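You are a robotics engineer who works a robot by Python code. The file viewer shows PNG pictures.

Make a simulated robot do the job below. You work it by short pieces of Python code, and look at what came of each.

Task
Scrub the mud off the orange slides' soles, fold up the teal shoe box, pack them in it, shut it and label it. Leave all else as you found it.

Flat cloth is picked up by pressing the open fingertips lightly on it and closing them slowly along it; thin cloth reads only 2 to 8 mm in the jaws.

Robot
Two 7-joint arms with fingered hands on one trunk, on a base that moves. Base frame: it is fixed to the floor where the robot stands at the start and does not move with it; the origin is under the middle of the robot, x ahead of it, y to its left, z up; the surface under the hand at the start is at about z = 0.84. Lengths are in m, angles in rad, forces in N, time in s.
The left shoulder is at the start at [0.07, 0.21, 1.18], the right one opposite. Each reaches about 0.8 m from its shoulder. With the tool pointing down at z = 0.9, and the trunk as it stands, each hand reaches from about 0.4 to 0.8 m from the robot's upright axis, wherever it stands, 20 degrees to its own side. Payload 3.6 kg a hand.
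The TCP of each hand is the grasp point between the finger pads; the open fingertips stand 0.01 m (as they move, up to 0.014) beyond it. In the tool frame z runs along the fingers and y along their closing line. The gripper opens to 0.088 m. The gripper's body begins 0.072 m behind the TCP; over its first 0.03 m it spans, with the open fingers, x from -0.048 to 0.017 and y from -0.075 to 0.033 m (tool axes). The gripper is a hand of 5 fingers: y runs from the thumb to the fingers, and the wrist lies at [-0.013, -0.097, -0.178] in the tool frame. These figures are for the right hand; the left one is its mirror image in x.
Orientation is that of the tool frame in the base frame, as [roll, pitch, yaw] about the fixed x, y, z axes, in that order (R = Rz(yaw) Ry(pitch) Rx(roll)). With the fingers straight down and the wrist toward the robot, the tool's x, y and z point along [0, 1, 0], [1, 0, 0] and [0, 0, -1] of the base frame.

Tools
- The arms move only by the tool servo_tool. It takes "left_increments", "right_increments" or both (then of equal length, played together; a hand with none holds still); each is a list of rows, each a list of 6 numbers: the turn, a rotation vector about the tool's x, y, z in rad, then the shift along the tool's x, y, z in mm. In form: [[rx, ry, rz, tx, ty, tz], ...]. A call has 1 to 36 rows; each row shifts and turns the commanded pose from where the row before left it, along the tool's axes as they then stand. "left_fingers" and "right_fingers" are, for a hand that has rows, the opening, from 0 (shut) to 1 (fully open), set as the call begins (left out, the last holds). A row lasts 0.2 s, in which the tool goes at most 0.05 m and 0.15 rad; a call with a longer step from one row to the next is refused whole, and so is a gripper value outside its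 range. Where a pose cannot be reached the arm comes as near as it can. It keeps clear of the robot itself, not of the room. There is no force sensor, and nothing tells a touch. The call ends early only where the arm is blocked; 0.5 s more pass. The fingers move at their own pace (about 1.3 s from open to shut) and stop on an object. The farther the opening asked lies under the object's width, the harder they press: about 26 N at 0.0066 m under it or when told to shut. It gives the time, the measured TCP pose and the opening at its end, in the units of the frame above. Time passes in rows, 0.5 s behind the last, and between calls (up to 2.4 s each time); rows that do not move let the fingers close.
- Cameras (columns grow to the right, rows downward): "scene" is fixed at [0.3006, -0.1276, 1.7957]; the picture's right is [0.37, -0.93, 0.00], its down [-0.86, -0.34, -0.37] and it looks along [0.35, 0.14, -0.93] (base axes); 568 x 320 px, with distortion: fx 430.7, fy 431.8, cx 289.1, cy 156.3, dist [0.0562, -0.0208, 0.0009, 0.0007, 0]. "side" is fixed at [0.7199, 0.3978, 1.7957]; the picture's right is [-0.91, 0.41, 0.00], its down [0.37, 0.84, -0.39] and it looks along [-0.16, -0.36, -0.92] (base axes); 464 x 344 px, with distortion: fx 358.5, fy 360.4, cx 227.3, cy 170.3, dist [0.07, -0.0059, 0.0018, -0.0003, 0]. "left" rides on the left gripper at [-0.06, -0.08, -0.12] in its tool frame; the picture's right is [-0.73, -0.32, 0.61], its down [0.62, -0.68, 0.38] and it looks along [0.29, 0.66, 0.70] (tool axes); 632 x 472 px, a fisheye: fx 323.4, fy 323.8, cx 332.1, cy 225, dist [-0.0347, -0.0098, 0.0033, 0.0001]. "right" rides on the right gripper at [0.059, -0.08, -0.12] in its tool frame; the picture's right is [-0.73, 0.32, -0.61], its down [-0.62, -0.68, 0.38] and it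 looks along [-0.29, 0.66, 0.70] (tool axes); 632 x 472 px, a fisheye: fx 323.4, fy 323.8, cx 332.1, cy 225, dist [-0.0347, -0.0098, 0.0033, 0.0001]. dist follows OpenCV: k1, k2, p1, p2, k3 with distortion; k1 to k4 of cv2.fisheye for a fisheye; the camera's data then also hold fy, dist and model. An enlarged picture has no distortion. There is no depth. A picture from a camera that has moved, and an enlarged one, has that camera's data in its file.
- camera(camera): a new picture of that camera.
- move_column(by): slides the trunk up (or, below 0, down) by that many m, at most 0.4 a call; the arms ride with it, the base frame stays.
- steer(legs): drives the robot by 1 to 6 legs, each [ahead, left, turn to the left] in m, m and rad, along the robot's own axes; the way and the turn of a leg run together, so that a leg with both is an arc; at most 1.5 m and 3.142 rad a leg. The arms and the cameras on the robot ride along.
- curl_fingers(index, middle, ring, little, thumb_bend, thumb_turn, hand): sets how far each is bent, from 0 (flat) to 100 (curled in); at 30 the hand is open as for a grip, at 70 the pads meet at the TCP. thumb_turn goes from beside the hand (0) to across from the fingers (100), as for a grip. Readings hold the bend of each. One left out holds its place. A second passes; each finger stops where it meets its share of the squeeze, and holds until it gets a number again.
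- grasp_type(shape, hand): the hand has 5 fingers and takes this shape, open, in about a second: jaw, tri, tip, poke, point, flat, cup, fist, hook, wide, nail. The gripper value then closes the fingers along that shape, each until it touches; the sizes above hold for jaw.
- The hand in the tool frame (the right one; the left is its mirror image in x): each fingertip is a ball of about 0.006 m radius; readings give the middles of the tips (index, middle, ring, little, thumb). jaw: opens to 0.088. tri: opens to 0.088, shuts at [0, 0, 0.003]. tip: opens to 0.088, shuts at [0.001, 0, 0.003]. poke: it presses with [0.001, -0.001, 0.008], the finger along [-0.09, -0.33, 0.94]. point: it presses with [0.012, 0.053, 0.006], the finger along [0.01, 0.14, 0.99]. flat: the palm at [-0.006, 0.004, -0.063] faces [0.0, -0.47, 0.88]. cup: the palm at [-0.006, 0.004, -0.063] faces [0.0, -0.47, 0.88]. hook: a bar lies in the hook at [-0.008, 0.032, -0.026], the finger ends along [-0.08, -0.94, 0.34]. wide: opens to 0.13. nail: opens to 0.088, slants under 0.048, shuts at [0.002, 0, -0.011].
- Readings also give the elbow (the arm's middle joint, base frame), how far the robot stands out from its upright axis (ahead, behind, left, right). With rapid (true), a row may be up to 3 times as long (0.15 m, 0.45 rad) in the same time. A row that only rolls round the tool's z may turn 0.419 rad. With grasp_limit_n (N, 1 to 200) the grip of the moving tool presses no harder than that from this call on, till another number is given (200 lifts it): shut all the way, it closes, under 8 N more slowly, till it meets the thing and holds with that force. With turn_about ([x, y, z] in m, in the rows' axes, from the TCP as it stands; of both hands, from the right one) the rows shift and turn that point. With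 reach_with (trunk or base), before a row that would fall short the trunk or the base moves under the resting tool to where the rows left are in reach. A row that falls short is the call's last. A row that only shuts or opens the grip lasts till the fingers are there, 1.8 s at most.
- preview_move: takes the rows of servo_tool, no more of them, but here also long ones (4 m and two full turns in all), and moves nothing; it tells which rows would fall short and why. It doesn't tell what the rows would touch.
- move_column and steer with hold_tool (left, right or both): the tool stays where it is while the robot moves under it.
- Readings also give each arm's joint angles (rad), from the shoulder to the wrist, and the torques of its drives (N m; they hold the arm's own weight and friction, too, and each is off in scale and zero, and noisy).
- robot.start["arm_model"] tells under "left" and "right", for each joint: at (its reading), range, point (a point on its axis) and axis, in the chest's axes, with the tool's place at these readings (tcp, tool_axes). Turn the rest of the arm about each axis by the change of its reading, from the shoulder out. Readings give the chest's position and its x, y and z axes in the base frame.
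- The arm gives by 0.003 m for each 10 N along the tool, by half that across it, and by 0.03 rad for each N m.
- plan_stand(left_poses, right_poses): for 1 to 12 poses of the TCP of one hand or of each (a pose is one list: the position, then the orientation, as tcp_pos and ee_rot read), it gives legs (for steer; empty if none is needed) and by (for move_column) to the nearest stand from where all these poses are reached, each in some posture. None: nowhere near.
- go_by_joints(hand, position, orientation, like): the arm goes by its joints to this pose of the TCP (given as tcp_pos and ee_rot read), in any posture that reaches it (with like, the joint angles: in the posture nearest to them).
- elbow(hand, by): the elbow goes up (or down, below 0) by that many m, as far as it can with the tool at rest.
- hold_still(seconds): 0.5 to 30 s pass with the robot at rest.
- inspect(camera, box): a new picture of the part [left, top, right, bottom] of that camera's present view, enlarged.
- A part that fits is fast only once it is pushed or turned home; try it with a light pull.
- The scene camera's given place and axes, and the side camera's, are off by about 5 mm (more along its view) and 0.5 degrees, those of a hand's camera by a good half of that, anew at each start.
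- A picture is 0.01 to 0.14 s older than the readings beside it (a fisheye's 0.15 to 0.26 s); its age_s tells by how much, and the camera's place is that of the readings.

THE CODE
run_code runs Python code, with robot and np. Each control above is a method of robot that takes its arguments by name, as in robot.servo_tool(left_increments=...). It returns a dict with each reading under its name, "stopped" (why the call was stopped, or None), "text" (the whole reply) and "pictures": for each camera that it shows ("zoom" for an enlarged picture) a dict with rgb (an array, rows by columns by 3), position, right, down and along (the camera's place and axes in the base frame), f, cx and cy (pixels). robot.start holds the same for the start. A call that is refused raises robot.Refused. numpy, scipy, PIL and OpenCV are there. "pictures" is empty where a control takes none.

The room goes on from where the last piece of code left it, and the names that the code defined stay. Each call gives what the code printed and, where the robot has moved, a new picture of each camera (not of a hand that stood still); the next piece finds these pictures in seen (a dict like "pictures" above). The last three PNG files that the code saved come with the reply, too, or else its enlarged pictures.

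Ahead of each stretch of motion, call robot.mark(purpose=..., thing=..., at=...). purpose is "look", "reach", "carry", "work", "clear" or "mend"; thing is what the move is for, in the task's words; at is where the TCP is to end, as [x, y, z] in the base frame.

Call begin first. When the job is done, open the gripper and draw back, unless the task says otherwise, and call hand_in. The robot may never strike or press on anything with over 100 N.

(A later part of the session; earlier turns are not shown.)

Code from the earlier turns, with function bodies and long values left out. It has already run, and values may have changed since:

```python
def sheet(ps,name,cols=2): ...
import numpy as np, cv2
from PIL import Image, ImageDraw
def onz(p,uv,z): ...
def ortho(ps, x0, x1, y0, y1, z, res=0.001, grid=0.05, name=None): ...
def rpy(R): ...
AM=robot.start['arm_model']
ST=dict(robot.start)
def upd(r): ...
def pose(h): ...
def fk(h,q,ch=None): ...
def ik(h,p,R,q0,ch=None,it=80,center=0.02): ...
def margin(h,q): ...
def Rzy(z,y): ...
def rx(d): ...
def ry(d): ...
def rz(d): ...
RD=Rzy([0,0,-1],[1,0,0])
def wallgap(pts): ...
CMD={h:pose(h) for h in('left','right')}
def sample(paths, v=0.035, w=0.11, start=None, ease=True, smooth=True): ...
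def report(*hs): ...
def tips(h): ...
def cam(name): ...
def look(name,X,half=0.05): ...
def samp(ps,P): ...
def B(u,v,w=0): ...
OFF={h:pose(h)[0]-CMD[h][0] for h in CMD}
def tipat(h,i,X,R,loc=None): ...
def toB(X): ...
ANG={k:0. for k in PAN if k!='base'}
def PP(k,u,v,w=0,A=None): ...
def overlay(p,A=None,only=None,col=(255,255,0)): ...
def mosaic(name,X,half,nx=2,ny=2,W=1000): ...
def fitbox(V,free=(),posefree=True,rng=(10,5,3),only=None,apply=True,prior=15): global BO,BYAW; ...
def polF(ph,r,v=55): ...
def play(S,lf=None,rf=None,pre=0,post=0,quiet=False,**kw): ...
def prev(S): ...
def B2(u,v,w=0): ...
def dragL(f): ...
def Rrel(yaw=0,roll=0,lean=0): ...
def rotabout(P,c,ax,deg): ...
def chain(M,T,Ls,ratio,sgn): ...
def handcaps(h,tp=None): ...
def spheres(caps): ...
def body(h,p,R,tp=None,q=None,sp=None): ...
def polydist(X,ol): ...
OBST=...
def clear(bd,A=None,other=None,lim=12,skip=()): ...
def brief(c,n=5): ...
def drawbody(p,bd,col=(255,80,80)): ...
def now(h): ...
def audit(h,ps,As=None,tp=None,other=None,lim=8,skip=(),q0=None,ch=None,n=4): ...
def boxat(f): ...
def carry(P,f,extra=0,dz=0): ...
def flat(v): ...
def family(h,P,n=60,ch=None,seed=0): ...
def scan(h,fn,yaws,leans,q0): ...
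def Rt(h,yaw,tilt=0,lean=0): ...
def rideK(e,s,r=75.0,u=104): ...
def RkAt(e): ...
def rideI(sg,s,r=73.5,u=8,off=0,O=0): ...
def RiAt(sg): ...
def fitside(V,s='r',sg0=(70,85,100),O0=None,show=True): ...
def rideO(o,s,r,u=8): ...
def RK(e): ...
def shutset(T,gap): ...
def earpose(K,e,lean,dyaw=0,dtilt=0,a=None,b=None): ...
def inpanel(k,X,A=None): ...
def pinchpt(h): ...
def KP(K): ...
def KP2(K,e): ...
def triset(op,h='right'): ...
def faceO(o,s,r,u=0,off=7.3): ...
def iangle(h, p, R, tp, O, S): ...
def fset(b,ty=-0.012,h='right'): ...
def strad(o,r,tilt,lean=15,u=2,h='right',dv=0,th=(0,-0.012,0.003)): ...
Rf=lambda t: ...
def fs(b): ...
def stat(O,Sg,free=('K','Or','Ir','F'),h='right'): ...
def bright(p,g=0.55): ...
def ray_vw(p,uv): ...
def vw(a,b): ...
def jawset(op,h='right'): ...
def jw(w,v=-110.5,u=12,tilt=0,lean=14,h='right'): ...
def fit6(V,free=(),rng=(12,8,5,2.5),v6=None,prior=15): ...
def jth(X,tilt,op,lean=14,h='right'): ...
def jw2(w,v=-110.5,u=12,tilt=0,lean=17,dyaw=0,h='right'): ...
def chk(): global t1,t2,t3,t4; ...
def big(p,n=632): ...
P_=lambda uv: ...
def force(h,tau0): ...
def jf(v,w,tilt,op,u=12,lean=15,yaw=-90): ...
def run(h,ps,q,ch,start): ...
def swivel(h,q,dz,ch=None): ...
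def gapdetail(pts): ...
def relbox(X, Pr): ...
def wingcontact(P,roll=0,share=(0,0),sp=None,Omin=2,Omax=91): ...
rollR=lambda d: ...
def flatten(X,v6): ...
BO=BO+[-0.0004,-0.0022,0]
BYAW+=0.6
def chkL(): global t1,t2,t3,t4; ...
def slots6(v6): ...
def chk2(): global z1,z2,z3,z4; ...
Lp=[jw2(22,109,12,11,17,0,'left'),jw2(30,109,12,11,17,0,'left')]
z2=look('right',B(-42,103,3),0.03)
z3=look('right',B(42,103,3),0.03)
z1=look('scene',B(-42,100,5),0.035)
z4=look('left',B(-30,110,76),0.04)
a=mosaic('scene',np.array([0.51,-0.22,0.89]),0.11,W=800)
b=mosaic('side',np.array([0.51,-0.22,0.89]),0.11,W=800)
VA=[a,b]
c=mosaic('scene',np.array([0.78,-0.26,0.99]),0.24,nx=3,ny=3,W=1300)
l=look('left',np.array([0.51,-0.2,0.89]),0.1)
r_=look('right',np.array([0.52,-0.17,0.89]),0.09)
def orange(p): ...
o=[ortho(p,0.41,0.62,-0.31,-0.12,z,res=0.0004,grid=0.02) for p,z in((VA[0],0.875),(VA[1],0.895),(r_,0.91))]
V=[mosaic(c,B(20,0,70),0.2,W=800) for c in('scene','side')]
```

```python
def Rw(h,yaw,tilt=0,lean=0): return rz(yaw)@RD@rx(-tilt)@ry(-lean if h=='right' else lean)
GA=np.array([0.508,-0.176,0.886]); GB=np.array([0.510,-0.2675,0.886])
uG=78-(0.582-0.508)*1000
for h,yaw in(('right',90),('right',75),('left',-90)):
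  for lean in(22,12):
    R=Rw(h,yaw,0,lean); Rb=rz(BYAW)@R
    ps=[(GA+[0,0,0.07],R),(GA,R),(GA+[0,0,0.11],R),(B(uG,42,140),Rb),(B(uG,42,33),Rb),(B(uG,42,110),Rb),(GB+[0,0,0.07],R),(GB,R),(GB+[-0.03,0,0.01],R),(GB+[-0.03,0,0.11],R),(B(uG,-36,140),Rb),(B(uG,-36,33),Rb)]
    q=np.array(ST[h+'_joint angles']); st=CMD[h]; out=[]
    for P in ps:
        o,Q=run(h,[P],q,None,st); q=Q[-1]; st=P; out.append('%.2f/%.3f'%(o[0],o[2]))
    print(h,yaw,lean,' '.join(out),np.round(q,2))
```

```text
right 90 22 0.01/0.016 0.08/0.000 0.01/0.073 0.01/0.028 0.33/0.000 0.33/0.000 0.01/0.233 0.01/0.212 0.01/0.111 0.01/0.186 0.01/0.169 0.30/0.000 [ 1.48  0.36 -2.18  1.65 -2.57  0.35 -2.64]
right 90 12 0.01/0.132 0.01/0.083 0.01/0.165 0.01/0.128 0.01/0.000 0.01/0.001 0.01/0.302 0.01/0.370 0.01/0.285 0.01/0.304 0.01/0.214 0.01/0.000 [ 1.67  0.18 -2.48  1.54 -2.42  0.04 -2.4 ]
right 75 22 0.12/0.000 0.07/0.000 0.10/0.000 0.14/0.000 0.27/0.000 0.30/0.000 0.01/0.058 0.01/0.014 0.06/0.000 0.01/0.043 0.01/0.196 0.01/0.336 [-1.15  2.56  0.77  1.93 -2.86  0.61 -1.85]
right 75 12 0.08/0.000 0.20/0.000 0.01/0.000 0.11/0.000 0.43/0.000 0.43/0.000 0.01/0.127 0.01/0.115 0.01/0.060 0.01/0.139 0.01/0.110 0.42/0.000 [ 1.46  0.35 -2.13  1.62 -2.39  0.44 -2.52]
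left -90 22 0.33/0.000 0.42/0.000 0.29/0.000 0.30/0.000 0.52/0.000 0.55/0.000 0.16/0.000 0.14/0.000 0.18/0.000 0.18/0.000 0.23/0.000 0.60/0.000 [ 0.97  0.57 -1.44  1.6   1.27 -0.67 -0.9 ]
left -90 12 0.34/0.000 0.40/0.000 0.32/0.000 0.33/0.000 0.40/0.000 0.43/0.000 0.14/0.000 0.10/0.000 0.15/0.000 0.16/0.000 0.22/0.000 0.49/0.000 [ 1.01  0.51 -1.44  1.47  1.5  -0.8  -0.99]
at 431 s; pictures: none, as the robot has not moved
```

```python
def flip(q):
    q=np.array(q,float).copy(); q[4]+=np.pi if q[4]<0 else -np.pi; q[5]*=-1; q[6]+=np.pi if q[6]<0 else -np.pi; return q
def bestik(h,P,n=40,seed=0,ch=None):
    rg=np.random.default_rng(seed); lo,hi=np.array(AM[h]['range']).T; out=[]
    for i in range(n):
        q0=np.array([1.0,0.6,-1.2,1.6,0,0,0])+rg.uniform(-1,1,7)*[.6,.5,.9,.4,2.6,1.1,2.8]
        q,ep,er=ik(h,P[0],P[1],q0,ch,it=50)
        if ep<1e-3 and er<0.01 and wallgap(fk(h,q,ch)[2])>0.01: out.append((margin(h,q),q))
    res={}
    for m,q in sorted(out,key=lambda x:-x[0]):
        res.setdefault((int(np.sign(q[5])),int(np.sign(q[4])),int(np.sign(q[6]))),(round(m,2),np.round(q,2),np.round(fk(h,q,ch)[2][3],2)))
    return res
def Rflap(h,beta,eps=0):
    s=-1 if h=='right' else 1; b=np.radians(beta); e=np.radians(eps)
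    zh=np.array([np.sin(b),-s*np.cos(b),0]); y=np.array([np.cos(b),s*np.sin(b),0]); z=zh*np.cos(e)+[0,0,-np.sin(e)]
    return rz(BYAW)@Rzy(z,y)
tests={'A':(GA,Rw('right',90,0,20)),'B':(GB,Rw('right',90,0,20)),'boxA':(B(uG,42,33),Rw('right',91,0,20)),
 'flap0':(B(92,-158,175),Rflap('right',20,20)),'flap1':(B(35,-88,175),Rflap('right',62,20)),'flap2':(B(-35,-88,115),Rflap('right',62,20)),
 'label':(np.array([0.575,-0.304,0.93]),Rw('right',0,60,0)),'labelpalmup':(np.array([0.575,-0.304,0.93]),Rzy([1,0,0.3],[0,0,-1]))}
for k,P in tests.items():
    print(k)
    for kk,v in bestik('right',P).items(): print('   ',kk,*v)
```

```text
A
    (1, -1, 1) 0.45 [-0.03  0.85 -0.39  2.06 -2.08  0.95  2.13] [ 0.24 -0.46  1.07]
    (-1, 1, -1) 0.45 [ 0.18  1.05 -0.7   2.07  1.09 -0.74 -0.86] [ 0.27 -0.49  1.11]
    (1, -1, -1) 0.13 [ 1.57  1.07 -2.4   2.07 -2.73  0.2  -2.87] [ 0.38 -0.47  1.26]
B
    (1, -1, 1) 0.53 [-0.2   1.13 -0.26  1.98 -1.69  0.76  1.85] [ 0.22 -0.51  1.14]
    (-1, 1, -1) 0.53 [-0.11  1.23 -0.42  1.98  1.5  -0.65 -1.28] [ 0.24 -0.52  1.16]
    (1, 1, -1) 0.01 [-1.14  2.28  0.01  1.98  1.45  0.37 -0.66] [ 0.41 -0.44  1.33]
boxA
    (-1, 1, -1) 0.65 [ 1.05  0.24 -1.57  1.43  0.85 -0.69 -0.19] [ 0.45 -0.25  1.13]
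    (-1, 1, 1) 0.62 [ 1.24  0.22 -1.83  1.43  0.88 -0.55  0.02] [ 0.47 -0.24  1.17]
    (1, -1, 1) 0.39 [ 0.67  0.14 -1.03  1.43 -2.48  0.97  2.55] [ 0.38 -0.23  1.05]
    (1, -1, -1) 0.33 [ 1.51  0.08 -2.24  1.43 -2.39  0.31 -2.59] [ 0.48 -0.2   1.24]
flap0
    (-1, 1, 1) 0.61 [ 0.15  0.33 -0.21  1.9   0.52 -0.68  1.21] [ 0.27 -0.32  0.99]
    (-1, -1, -1) 0.3 [ 1.58  0.83 -2.26  1.9  -0.57 -0.75 -2.7 ] [ 0.43 -0.42  1.26]
    (1, -1, -1) 0.29 [ 0.13  0.21 -0.11  1.9  -2.57  0.74 -2.09] [ 0.26 -0.29  0.98]
    (1, 1, 1) 0.24 [ 1.39  0.91 -2.01  1.9   2.62  0.67  0.25] [ 0.42 -0.44  1.23]
flap1
    (1, 1, -1) 0.27 [ 0.02 -0.13 -0.58  1.94  2.08  1.11 -0.93] [ 0.2  -0.18  0.98]
    (-1, -1, 1) 0.26 [ 0.02 -0.14 -0.58  1.94 -1.06 -1.1   2.21] [ 0.2  -0.18  0.98]
flap2
    (1, 1, -1) 0.33 [-0.21 -0.07 -0.67  1.94  1.87  1.05 -0.69] [ 0.13 -0.21  0.97]
    (-1, -1, 1) 0.31 [-0.22 -0.09 -0.66  1.94 -1.28 -1.03  2.44] [ 0.13 -0.21  0.98]
label
    (1, 1, -1) 0.63 [-0.47  0.52 -0.07  1.88  1.27  0.5  -0.82] [ 0.11 -0.41  1.03]
    (-1, -1, 1) 0.63 [-0.46  0.59 -0.13  1.88 -1.79 -0.58  2.29] [ 0.12 -0.42  1.03]
    (1, -1, 1) 0.35 [-0.38 -0.05  0.38  1.88 -0.78  0.29  0.88] [ 0.09 -0.25  0.98]
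    (-1, 1, -1) 0.23 [-0.32 -0.17  0.48  1.88  2.04 -0.4  -2.03] [ 0.1  -0.22  0.98]
labelpalmup
    (1, 1, 1) 0.49 [-0.19  1.02 -0.66  2.02  2.36  0.88  1.77] [ 0.21 -0.49  1.1 ]
    (-1, -1, -1) 0.49 [-0.46  0.5  -0.08  2.02 -0.55 -0.5  -2.09] [ 0.11 -0.4   1.02]
    (-1, 1, 1) 0.18 [-0.33 -0.22  0.43  2.02  0.59 -0.52  2.45] [ 0.1  -0.2   0.98]
    (1, -1, -1) 0.17 [-0.33 -0.23  0.43  2.02 -2.55  0.53 -0.71] [ 0.1  -0.2   0.98]
at 431 s; pictures: none, as the robot has not moved
```

```python
ANG.update(F=89,K=86,D=-0.6)
q0=np.array(ST['right_joint angles']); RG=Rw('right',90,0,20)
def jsim(h,q0,q1,tp,other=None,n=16,lim=45):
    sp=spheres(handcaps(h,tp))
    for t in np.linspace(0,1,n+1):
        q=q0+(q1-q0)*t; p,R,pts,_=fk(h,q); c=clear(body(h,p,R,q=q,sp=sp),other=other,lim=lim)
        print('%.2f'%t,np.round(p,3),'gap %.2f'%wallgap(pts),brief(c,3))
for dz in(0.11,):
    q1,ep,er=ik('right',GA+[-0.01,0,dz],RG,[0.3,1.05,-0.85,2.1,1.05,-0.75,-0.75]); print(np.round(q1,2),ep,er,np.round(fk('right',q1)[2][3],2))
    jsim('right',q0,q1,jawset(0.42),now('left'))
```

```text
[ 0.46  1.28 -0.79  2.32  1.23 -0.81 -0.63] 2.326068631240063e-05 6.266462670441264e-05 [ 0.29 -0.52  1.19]
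0.00 [ 0.573 -0.058  0.956] gap 0.20 index3/Sr:16.2 index3/Or:17.4 index3/Ir:19.3
0.06 [ 0.54  -0.024  0.97 ] gap 0.19 thumb3/Sr:23.2 thumb3/Or:23.8 thumb3/Ir:28.4
0.12 [0.518 0.005 0.995] gap 0.18 
0.19 [0.509 0.026 1.027] gap 0.17 
0.25 [0.514 0.037 1.061] gap 0.16 
0.31 [0.53  0.037 1.092] gap 0.16 
0.38 [0.554 0.026 1.115] gap 0.15 
0.44 [0.581 0.006 1.127] gap 0.14 
0.50 [ 0.607 -0.02   1.128] gap 0.13 index2/T:39.7 index2/D:40.2 index3/T:40.2
0.56 [ 0.626 -0.051  1.118] gap 0.12 index2/dfr:31.3 index3/dfr:31.8 index3/D:35.6
0.62 [ 0.637 -0.082  1.1  ] gap 0.11 index3/dfr:23.8 index2/dfr:27.3 middle3/dfr:31.3
0.69 [ 0.638 -0.111  1.076] gap 0.10 index3/dfr:25.3 middle3/dfr:28 index2/dfr:35.3
0.75 [ 0.627 -0.135  1.05 ] gap 0.09 ring3/dfr:43.2 middle3/dfr:43.3
0.81 [ 0.606 -0.154  1.026] gap 0.08 
0.88 [ 0.576 -0.167  1.008] gap 0.08 
0.94 [ 0.539 -0.174  0.997] gap 0.07 
1.00 [ 0.498 -0.176  0.996] gap 0.06
at 431 s; pictures: none, as the robot has not moved
```

```python
Pe=(GA+[-0.025,0,0.10],RG)
q1,ep,er=ik('right',*Pe,[0.3,1.1,-0.7,2.3,1.2,-0.8,-0.7]); print(np.round(q1,2),np.round(fk('right',q1)[2][3],2),wallgap(fk('right',q1)[2]))
robot.mark(purpose='reach',thing='orange slide (left one)',at=[float(a) for a in Pe[0]])
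r=upd(robot.go_by_joints(hand='right',position=[float(a) for a in Pe[0]],orientation=[float(a) for a in rpy(RG)],like=[float(a) for a in q1]))
CMD['right']=Pe; report('right'); print(r['text'][:300]); print(ST['chest position'])
```

```text
[ 0.35  1.28 -0.73  2.36  1.16 -0.8  -0.6 ] [ 0.28 -0.52  1.19] 0.05924063317316208
right tcp [ 0.4823 -0.1766  0.9851] off mm [-0.7 -0.6 -0.9] rot [0.001 0.002 0.001] open 0.037 q [ 0.36  1.3  -0.74  2.36  1.17 -0.79 -0.6 ] elbow [0.2772, -0.5177, 1.1933] gap 0.06
clock: 435.6
left_tcp_pos: [0.5772, 0.191, 0.8804]
left_ee_rot: [2.934, -0.295, 0.095]
left_opening: 0.0294
left_shape: jaw
left_bend: [58.0, 57.0, 57.0, 56.0, 57.0, 100.0]
left_fingertips: [[-0.0056, 0.0203, 0.0033], [0.0094, 0.0198, 0.0031], [0.0229, 0.0214, 0.0002], [0.0359, 0.0228, -0.01], [0.00
[0.0793, -0.0448, 1.2765]
at 436 s; pictures: scene, right, side
```

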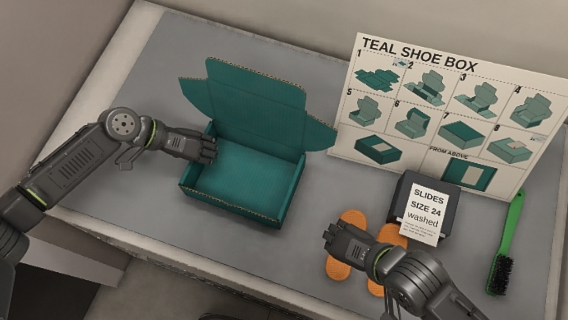

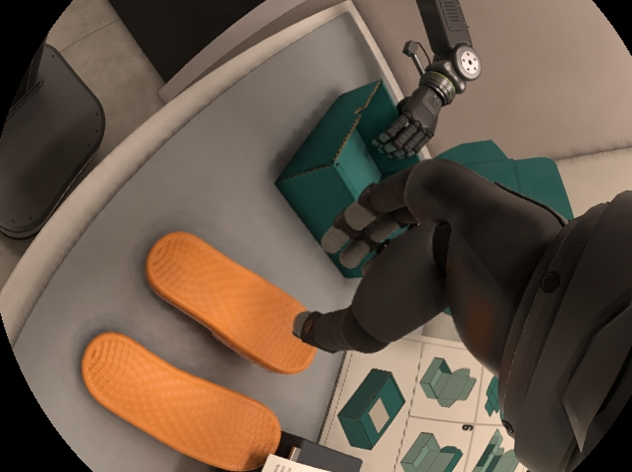

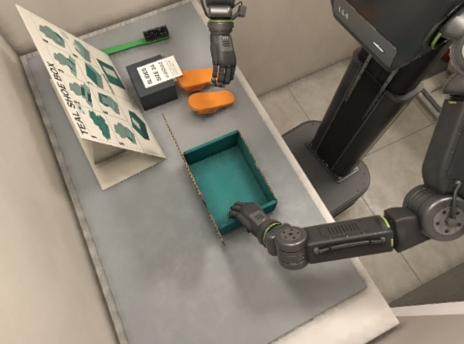

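```python
zs=[look('right',np.array([x,y,0.8895+(x-0.496)*0.41-(0.004 if x>0.53 else 0)]),0.048) for y in(-0.176,-0.268) for x in(0.472,0.548)]
sheet(zs[:2],'a.png'); sheet(zs[2:],'b.png')
def soleortho(ps,x0=0.42,x1=0.60,y0=-0.31,y1=-0.13,res=0.00025):
    xs=np.arange(x1,x0,-res); ys=np.arange(y1,y0,-res); X,Y=np.meshgrid(xs,ys,indexing='ij'); P=np.stack([X,Y,0.8895+(X-0.496)*0.41],-1)
    out=np.nan_to_num(samp(ps,P)).astype(np.uint8)
    for gx in np.arange(x0,x1+1e-6,0.02):
        cv2.putText(out,'%.2f'%gx,(0,int((x1-gx)/res)+4),0,0.4,(255,255,0),1)
        for gy in np.arange(y0,y1+1e-6,0.02): cv2.drawMarker(out,(int(round((y1-gy)/res)),int(round((x1-gx)/res))),(255,255,0),cv2.MARKER_CROSS,7,1)
    for gy in np.arange(y0,y1+1e-6,0.02): cv2.putText(out,'%.2f'%gy,(int((y1-gy)/res)-20,22),0,0.4,(255,255,0),1)
    return out
sd=mosaic('side',np.array([0.51,-0.22,0.89]),0.11,W=800)
Image.fromarray(np.hstack([soleortho([cam('right')]+zs),soleortho([sd])])).save('c.png')
```

```text
at 436 s; pictures: a.png, b.png, c.png
```

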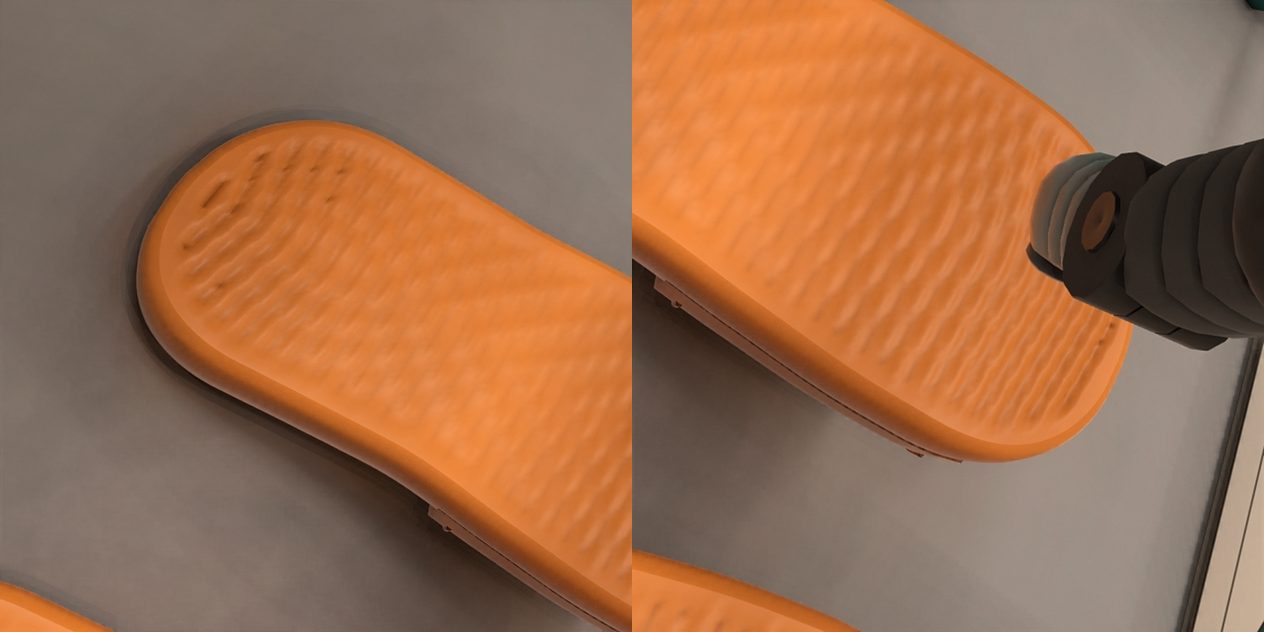

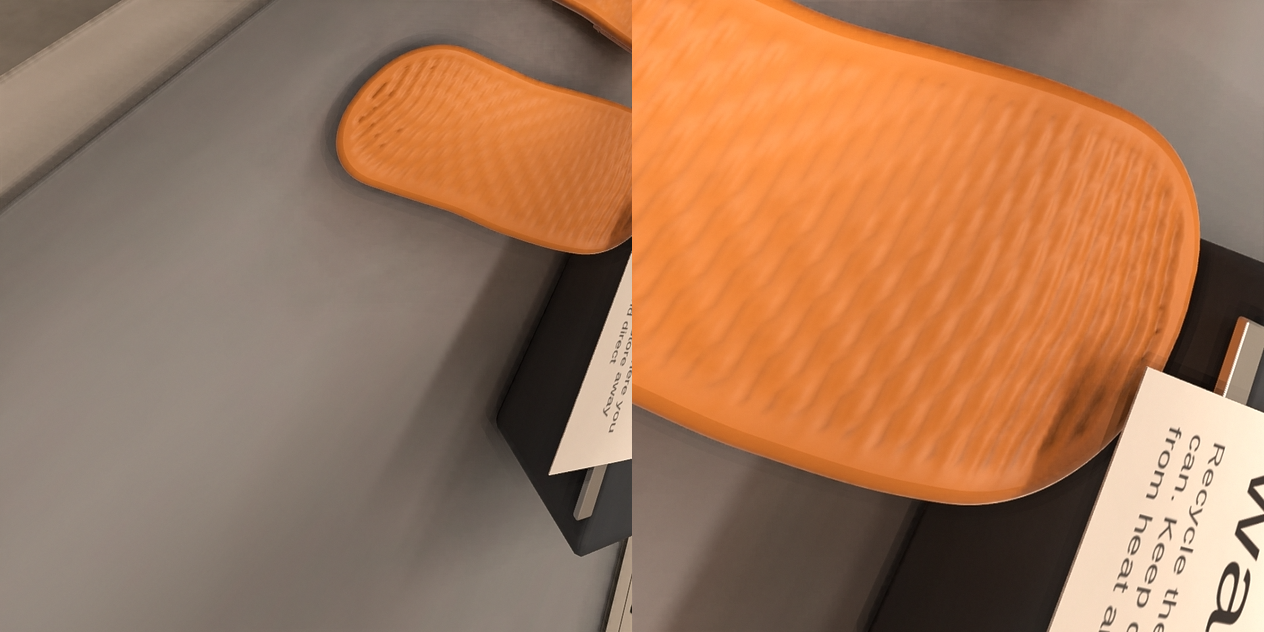

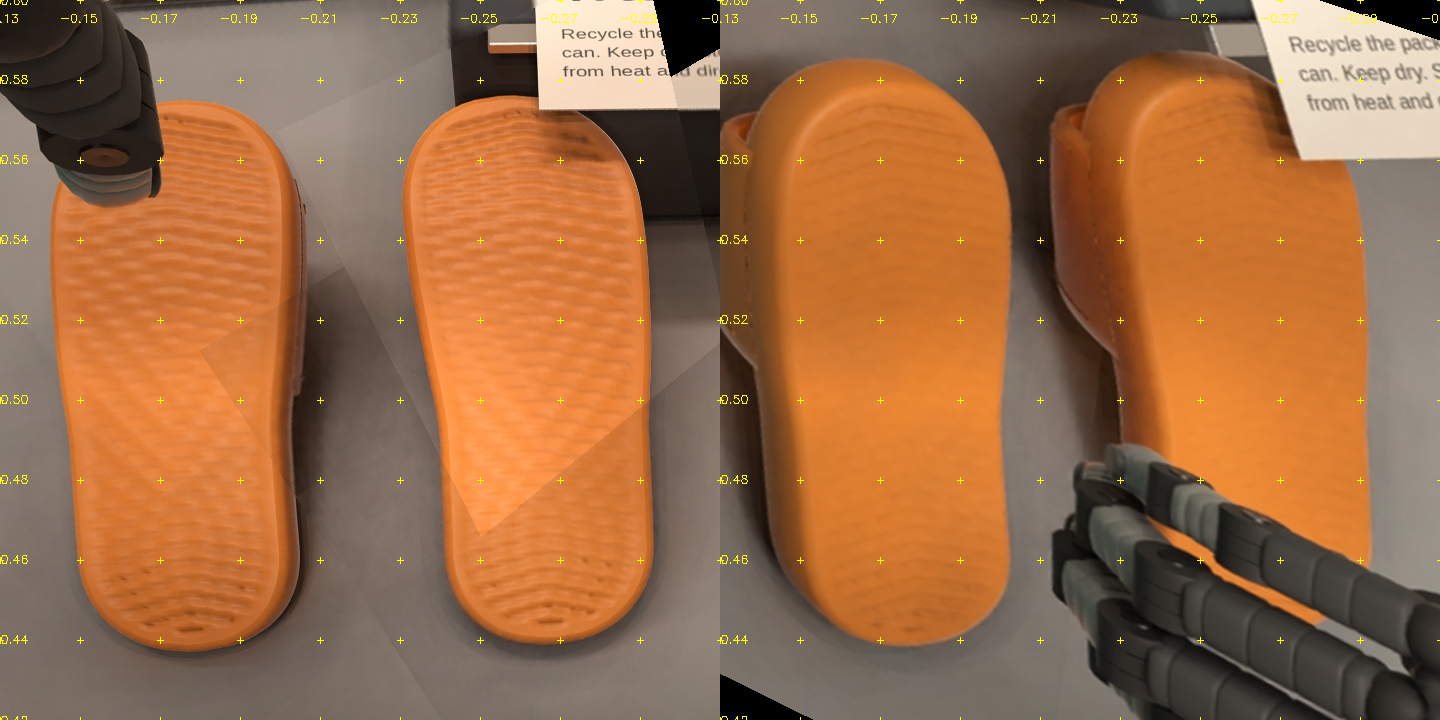

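```python
def Tpath(h,v,yaw,t0=25,t1=70,tau=112,lean=0):
    out=[]
    for f in np.linspace(0,1,6):
        X=PP('T',310+57,v,-1.3,A={'T':tau*f}); out.append(tipat(h,0,X,Rt(h,yaw,t0+(t1-t0)*f,lean),[0,0,0.003]))
    return out
def chainrun(h,ps,q,st,ch=None):
    out=[]
    for P in ps:
        o,Q=run(h,[P],q,ch,st); q=Q[-1]; st=P; out.append('%.2f/%.2f/%.3f'%tuple(o))
    print(h,' '.join(out),np.round(q,2),np.round(fk(h,q,ch)[2][3],2)); return q
Pb=(B(uG,-36,130),rz(BYAW)@RG); qb=ik('right',*Pb,[1.05,0.4,-1.5,1.6,0.9,-0.7,-0.2])[0]
flapP=lambda h:[(B(92,(-1 if h=='right' else 1)*158,175),Rflap(h,20,20)),(B(35,(-1 if h=='right' else 1)*88,175),Rflap(h,62,20)),(B(-35,(-1 if h=='right' else 1)*88,115),Rflap(h,62,20))]
for yaw in(0,20): chainrun('right',Tpath('right',-40,yaw)+flapP('right'),qb,Pb)
chainrun('right',flapP('right'),qb,Pb)
Pu=jw2(110,112,10,11,17,0,'left'); qu=ik('left',*Pu,ST['left_joint angles'])[0]
for yaw in(0,-20): chainrun('left',Tpath('left',40,yaw)+flapP('left'),qu,Pu)
chainrun('left',flapP('left'),qu,Pu)
```

```text
right 0.06/0.23/0.000 0.07/0.32/0.000 0.02/0.28/0.000 0.01/0.25/0.067 0.01/0.23/0.142 0.01/0.20/0.224 0.01/0.14/0.258 0.16/0.08/0.000 0.21/0.11/0.000 [-0.17 -0.04 -0.7   1.94 -1.24 -1.1   2.46] [ 0.14 -0.22  0.97]
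right 0.10/0.23/0.000 0.11/0.26/0.000 0.11/0.23/0.000 0.13/0.19/0.000 0.20/0.16/0.000 0.28/0.13/0.000 0.33/0.13/0.000 0.22/0.08/0.000 0.25/0.11/0.000 [-0.18 -0.05 -0.69  1.94 -1.25 -1.08  2.46] [ 0.14 -0.21  0.97]
right 0.57/0.10/0.000 0.12/0.08/0.000 0.19/0.11/0.000 [-0.24 -0.12 -0.63  1.94 -1.3  -0.99  2.42] [ 0.12 -0.2   0.98]
left 0.08/0.05/0.000 0.11/0.10/0.000 0.16/0.09/0.000 0.23/0.09/0.000 0.33/0.10/0.000 0.41/0.11/0.000 0.46/0.03/0.000 0.43/0.03/0.000 0.38/0.11/0.000 [-0.24  0.28 -0.35  2.13 -0.63 -0.71  2.18] [0.06 0.24 0.98]
left 0.42/0.05/0.000 0.48/0.08/0.000 0.41/0.07/0.000 0.39/0.08/0.000 0.41/0.10/0.000 0.52/0.11/0.000 0.59/0.03/0.000 0.43/0.03/0.000 0.38/0.11/0.000 [-0.28  0.16 -0.27  2.13 -0.56 -0.64  2.  ] [0.05 0.2  0.98]
left 0.40/0.05/0.000 0.05/0.02/0.000 0.12/0.06/0.000 [ 0.49  0.87 -1.33  2.13  2.49  1.27 -0.13] [0.19 0.4  1.09]
at 436 s; pictures: none, as the robot has not moved
```

```python
GA=np.array([0.508,-0.1738,0.886]); RGA=Rw('right',92.3,0,20)
Lp=[jw2(62,109.5,12,11,17,0,'left'),jw2(105,113,10,12,15,6,'left'),(B(5,165,185),Rt('left',-58,18,8))]
Rp=[(GA+[-0.014,0,0.06]-OFF['right'],RGA),(GA+[-0.005,0,0.025]-OFF['right'],RGA),(GA-OFF['right'],RGA)]
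audit('left',Lp,tp=jawset(0.33,'left'),lim=12); audit('right',Rp,tp=jawset(0.82),lim=10,skip=('slideA0','slideA1','slideA2'))
S=sample({'left':Lp,'right':Rp},v=0.03,w=0.11)
if prev(S):
    robot.mark(purpose='reach',thing='orange slide (left one)',at=[float(a) for a in GA])
    play(S,rf=0.82,post=1)
print(np.round(tips('right'),4))
a=look('right',GA,0.07); b=look('side',GA,0.09); sheet([a,b],'a.png')
```

```text
0 [ 11. 109.  62.] e0.000 m0.37 [ 1.8 -1.  -1.6] thumb3/Ol:7 ring3/Il:7.5 middle3/Il:8.8 ring3/Sl:9.5
1 [  9. 113. 105.] e0.000 m0.42 [ 1.8 -1.  -1.3] 
2 [  5. 165. 185.] e0.000 m0.60 [ 1.8 -0.8 -0.8] 
0 [ -82. -253.   91.] e0.000 m0.28 [ 1.2 -0.8 -0.7] 
1 [ -73. -254.   56.] e0.000 m0.39 [ 1.2 -0.7 -0.8] 
2 [ -68. -254.   31.] e0.000 m0.46 [ 1.2 -0.7 -0.9] 
8 rows; every row is in reach
left tcp [0.5708 0.2488 1.0367] off mm [ 0.5  1.7 -3.1] rot [-0.007 -0.     0.001] open 0.0294 q [ 0.63  1.02 -0.66  1.78  1.69 -0.86 -0.83] elbow [0.197, 0.4427, 1.1501] gap 0.03
right tcp [ 0.5069 -0.1731  0.8854] off mm [-0.6  0.2 -0.1] rot [ 0.     0.002 -0.003] open 0.071 q [ 0.3   1.1  -0.86  2.06  1.14 -0.67 -0.87] elbow [0.2842, -0.495, 1.132] gap 0.09
[[ 0.5017 -0.1316  0.8812]
 [ 0.5148 -0.131   0.8865]
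 [ 0.5276 -0.1305  0.8919]
 [ 0.535  -0.1305  0.9103]
 [ 0.509  -0.2169  0.883 ]]
at 438 s; pictures: scene, right, left, side, a.png
```

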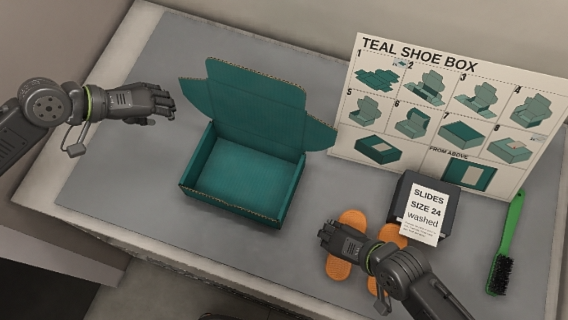

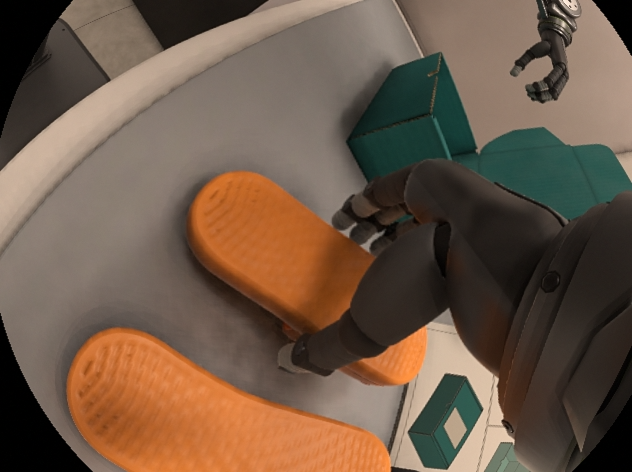

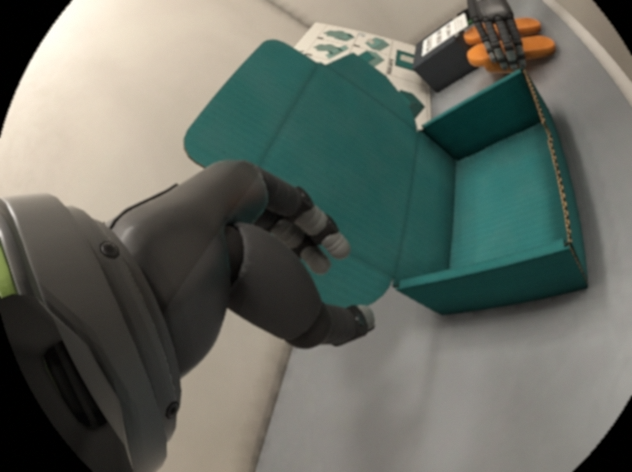

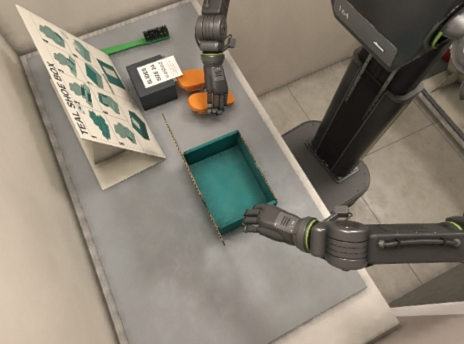

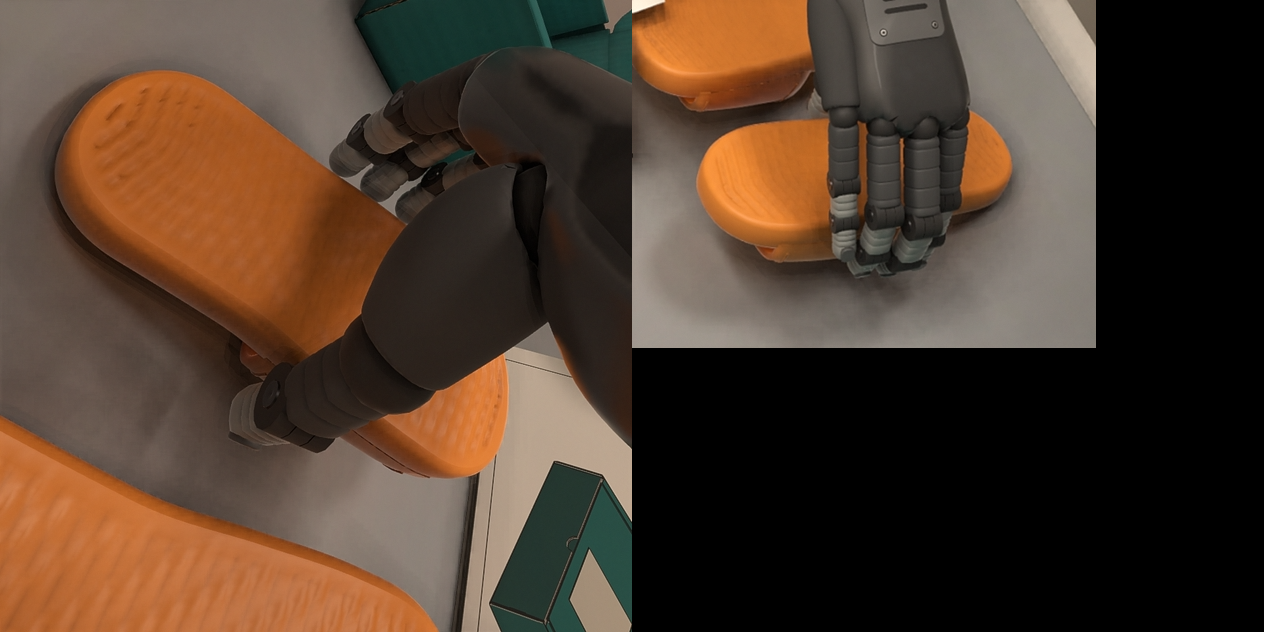

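```python
pA0=cam('right'); PgA=pose('right')
robot.mark(purpose='reach',thing='orange slide (left one)',at=[float(a) for a in GA])
play({'right':[CMD['right']]},rf=0.0,grasp_limit_n=16); print(ST['right_bend'])
if 0.045<ST['right_opening']<0.064:
    pA1=cam('right')
    RbA=Rw('right',90+BYAW,0,20); uG=77-(0.582-PgA[0][0])*1000
    Rp=[(GA+[0,0.004,0.05],RGA),(GA+[0.015,0.05,0.108],RGA),(B(uG-3,-60,145),RbA),(B(uG,25,140),RbA),(B(uG+1,40,122),RbA)]
    Rp=[(p-OFF['right'],R) for p,R in Rp]
    audit('right',Rp,lim=15,other=now('left'),skip=('slideA0','slideA1','slideA2'))
    S=sample({'right':Rp},v=0.032)
    if prev(S):
        robot.mark(purpose='carry',thing='orange slide (left one) into the shoe box',at=[float(a) for a in B(uG,42,33)])
        play(S,post=1)
    pA2=cam('right')
    im=pA2['rgb'].copy()
    for p,c in((pA0,(0,255,0)),(pA1,(0,0,255))): cv2.drawContours(im,cv2.findContours(orange(p),cv2.RETR_EXTERNAL,cv2.CHAIN_APPROX_NONE)[0],-1,c,1)
    Image.fromarray(im).resize((1264,944),Image.LANCZOS).save('a.png')
```

```text
right tcp [ 0.5069 -0.1733  0.8858] off mm [-0.6  0.   0.3] rot [-0.001  0.001 -0.004] open 0.0471 q [ 0.3   1.1  -0.86  2.06  1.13 -0.67 -0.86] elbow [0.2842, -0.495, 1.132] gap 0.09
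[48.0, 47.0, 47.0, 50.0, 52.0, 99.0]
0 [ -68. -250.   81.] e0.000 m0.35 [ 1.2 -0.8 -0.8] 
1 [ -52. -204.  139.] e0.000 m0.31 [ 1.2 -1.  -0.6] 
2 [ -2. -59. 145.] e0.000 m0.36 [ 1.  -1.1 -0.4] 
3 [  1.  26. 140.] e0.000 m0.41 [ 0.9 -1.  -0.3] 
4 [  2.  41. 122.] e0.000 m0.47 [ 0.9 -0.9 -0.2] 
14 rows; every row is in reach
right tcp [0.5703 0.1225 0.9774] off mm [-0.5 -0.1  1.1] rot [ 0.    -0.001  0.001] open 0.0471 q [ 0.87  0.22 -1.11  1.63  0.79 -1.11 -0.4 ] elbow [0.4245, -0.2475, 1.0944] gap 0.17
at 444 s; pictures: scene, right, side, a.png
```

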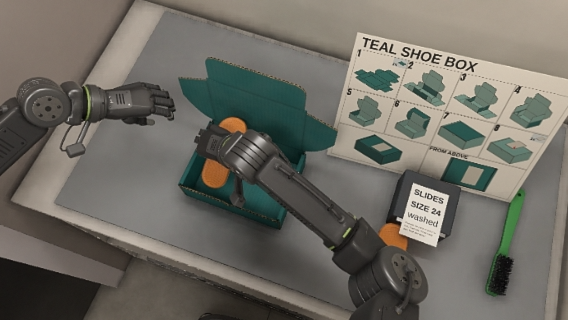

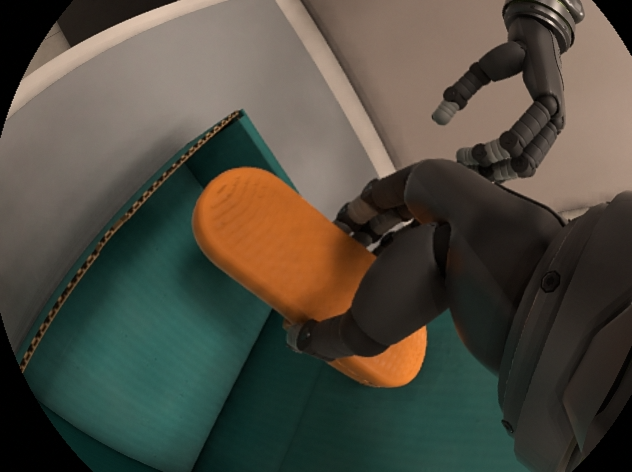

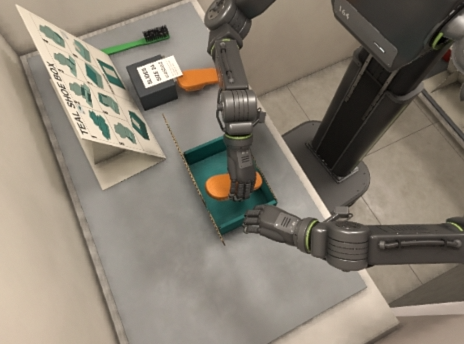

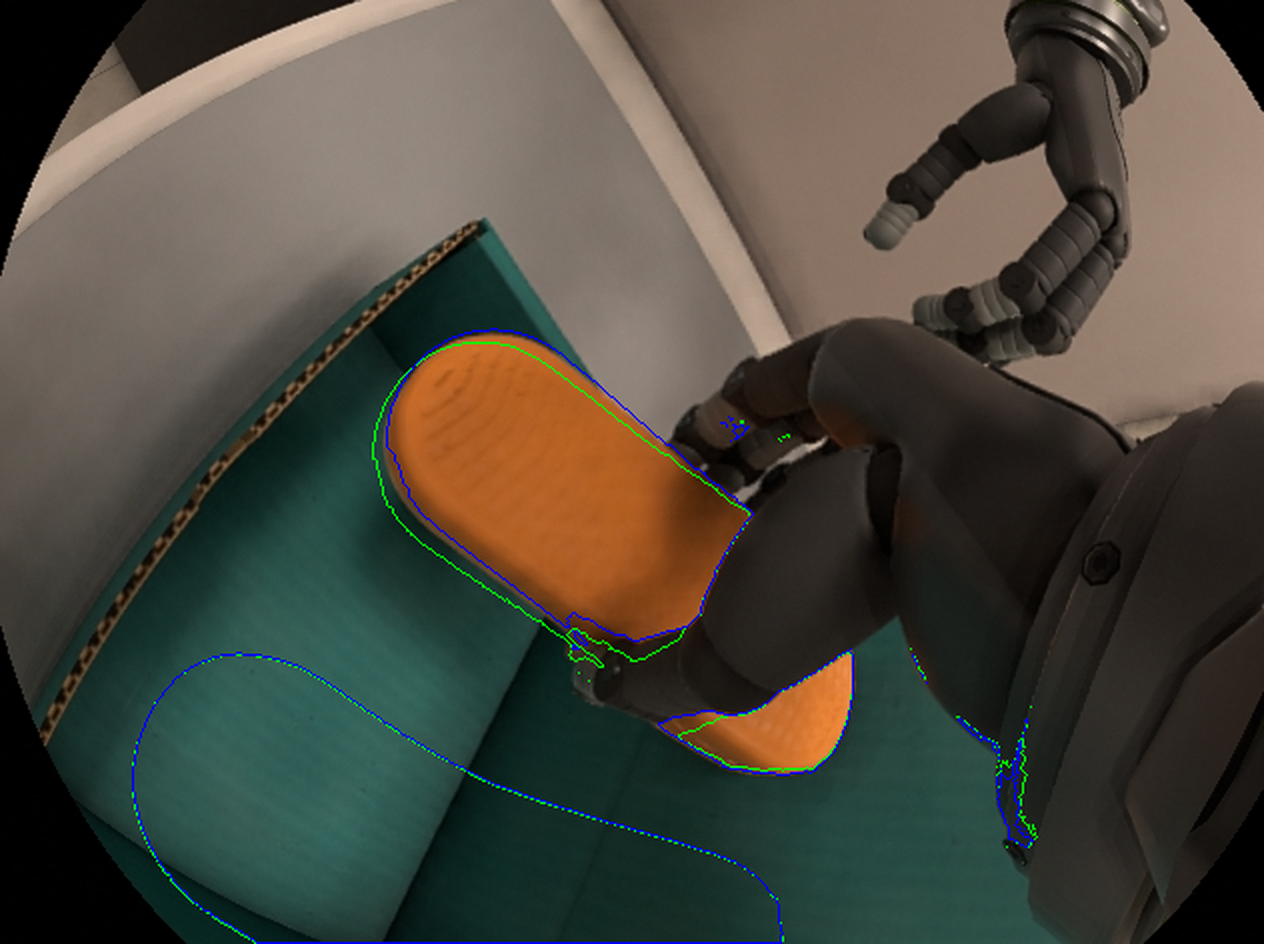

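```python
RbA2=Rw('right',91.5+BYAW,0,20)
Rp=[(B(uG+2,40,80),RbA2),(B(uG,40,45),RbA2),(B(uG,40,33.5),RbA2)]
Rp=[(p-OFF['right'],R) for p,R in Rp]
audit('right',Rp,tp=jawset(0.7),lim=15,skip=('slideA0','slideA1','slideA2'))
S=sample({'right':Rp},v=[0.025,0.02,0.008])
if prev(S):
    robot.mark(purpose='carry',thing='orange slide (left one) into the shoe box',at=[float(a) for a in B(uG,40,33.5)])
    play(S)
    pA3=cam('right')
    a=mosaic('side',B(0,20,40),0.13,W=700); sheet([overlay(a,only=('F','K','Il','Ir')),pA3],'a.png')
```

```text
0 [ 3. 41. 80.] e0.000 m0.45 [ 0.8 -1.  -0.4] 
1 [ 1. 41. 45.] e0.000 m0.55 [ 0.8 -0.9 -0.4] middle1/Il:13 middle2/Il:13.4 middle3/Il:13.9 middle1/Sl:14.1
2 [ 1. 41. 33.] e0.000 m0.58 [ 0.8 -0.8 -0.4] middle1/Il:12.6 middle2/Il:13.4 middle3/Il:13.9 ring2/Il:14.2
6 rows; every row is in reach
right tcp [0.57   0.1215 0.8893] off mm [ 0.2 -1.1  1.5] rot [-0.002 -0.    -0.002] open 0.0469 q [ 0.76  0.2  -1.16  1.45  0.75 -0.9  -0.52] elbow [0.4015, -0.2432, 1.0638] gap 0.14
at 445 s; pictures: scene, right, side, a.png
```

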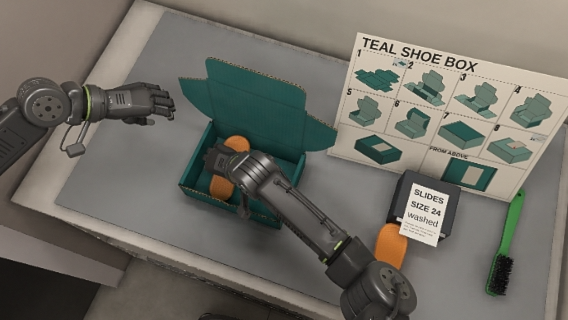

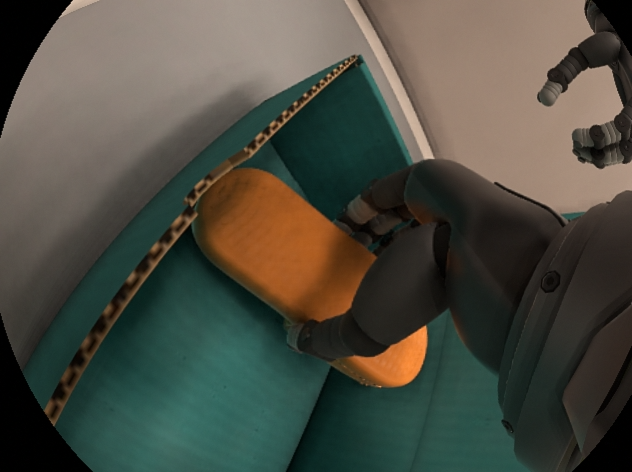

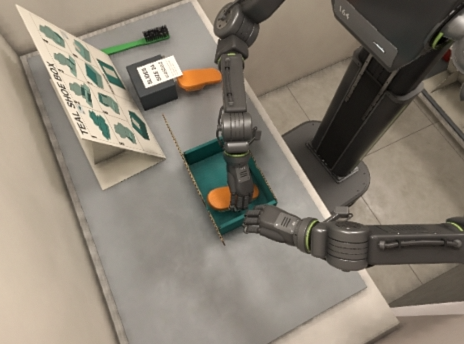

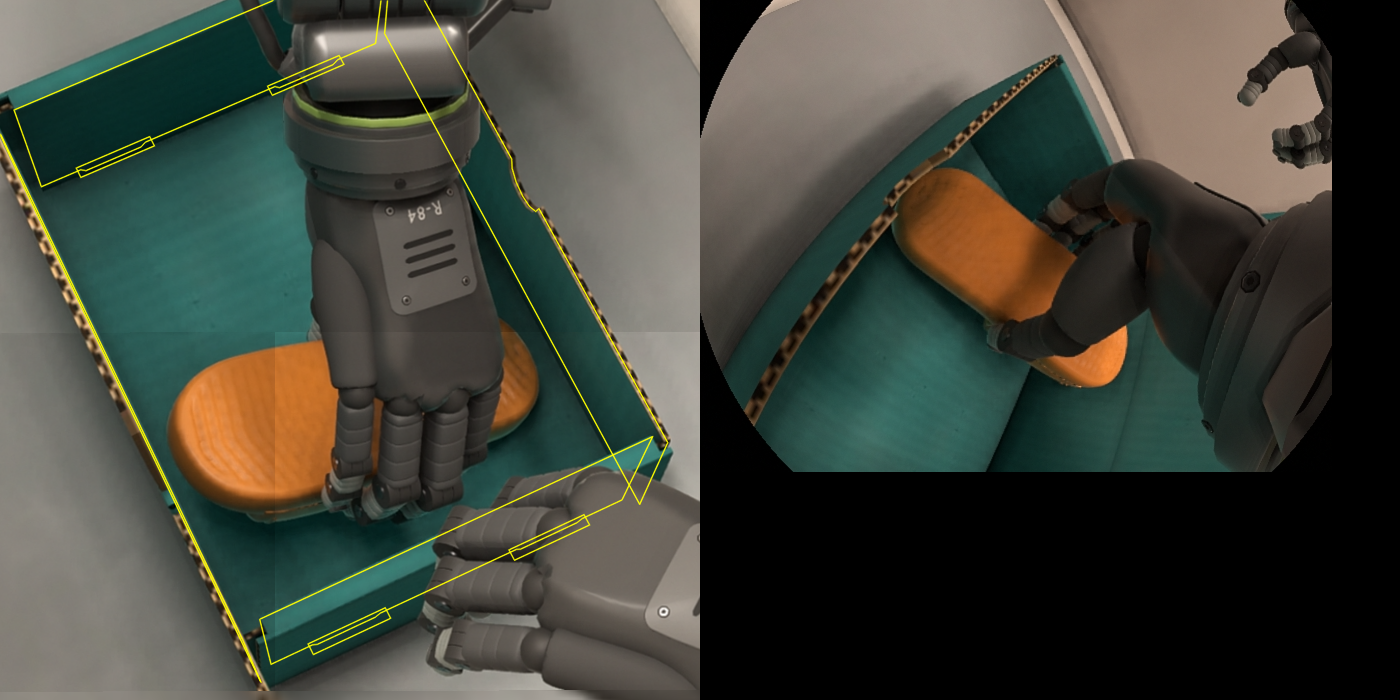

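```python
for k in('slideA0','slideA1','slideA2'): OBST.pop(k,None)
GB=np.array([0.510,-0.2657,0.886]); RGB=Rw('right',93,0,20)
Rp=[(B(uG,40,60),RbA2),(B(uG-4,34,100),RbA2),(B(uG-20,-40,118),RbA2),(B(-50,-200,112),RGB),(GB+[-0.008,0.012,0.062],RGB),(GB+[-0.003,0,0.028],RGB),(GB,RGB)]
Rp=[(p-OFF['right'],R) for p,R in Rp]
audit('right',Rp,tp=jawset(0.78),lim=15)
S=sample({'right':Rp},v=[0.025,0.03,0.04,0.04,0.035,0.025,0.018])
if prev(S):
    robot.mark(purpose='clear',thing='orange slide (left one)',at=[float(a) for a in Rp[1][0]])
    play({'right':[CMD['right']]},rf=0.76,quiet=True)
    robot.mark(purpose='reach',thing='orange slide (right one)',at=[float(a) for a in GB])
    play(S)
    print(np.round(tips('right'),4))
    a=look('right',GB,0.08); b=mosaic('scene',B(0,0,40),0.14,W=632); sheet([a,b],'a.png')
```

```text
0 [ 1. 41. 60.] e0.000 m0.48 [ 0.8 -0.9 -0.5] middle2/Il:11.6 middle3/Il:12.1 middle2/Sl:13.1 ring2/Il:13.4
1 [ -3.  35. 100.] e0.000 m0.44 [ 0.8 -1.  -0.4] 
2 [-19. -39. 118.] e0.000 m0.45 [ 0.9 -1.  -0.3] 
3 [ -50. -199.  112.] e0.000 m0.35 [ 1.1 -0.8 -0.6] 
4 [ -76. -333.   93.] e0.000 m0.38 [ 1.7 -0.5 -1.2] 
5 [ -71. -346.   59.] e0.000 m0.48 [ 1.7 -0.5 -1.3] index3/slideB1:2.6 ring3/slideB2:3.4 thumb3/slideB1:6 middle3/slideB1:6.3
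6 [ -68. -346.   31.] e0.000 m0.56 [ 1.7 -0.4 -1.4] thumb2/slideB1:-0.2 little2/slideB2:1.2 index3/slideB1:1.4 middle3/slideB1:2.1
17 rows; every row is in reach
right tcp [ 0.5093 -0.2664  0.887 ] off mm [-0.2 -1.2  1.5] rot [-0.002 -0.    -0.004] open 0.0663 q [ 0.32  1.36 -0.95  1.97  1.68 -0.49 -1.37] elbow [0.2663, -0.5256, 1.1993] gap 0.05
[[ 0.5045 -0.2279  0.8827]
 [ 0.517  -0.226   0.8875]
 [ 0.5292 -0.2253  0.8936]
 [ 0.5374 -0.2241  0.9117]
 [ 0.5122 -0.3068  0.8854]]
at 451 s; pictures: scene, right, side, a.png
```

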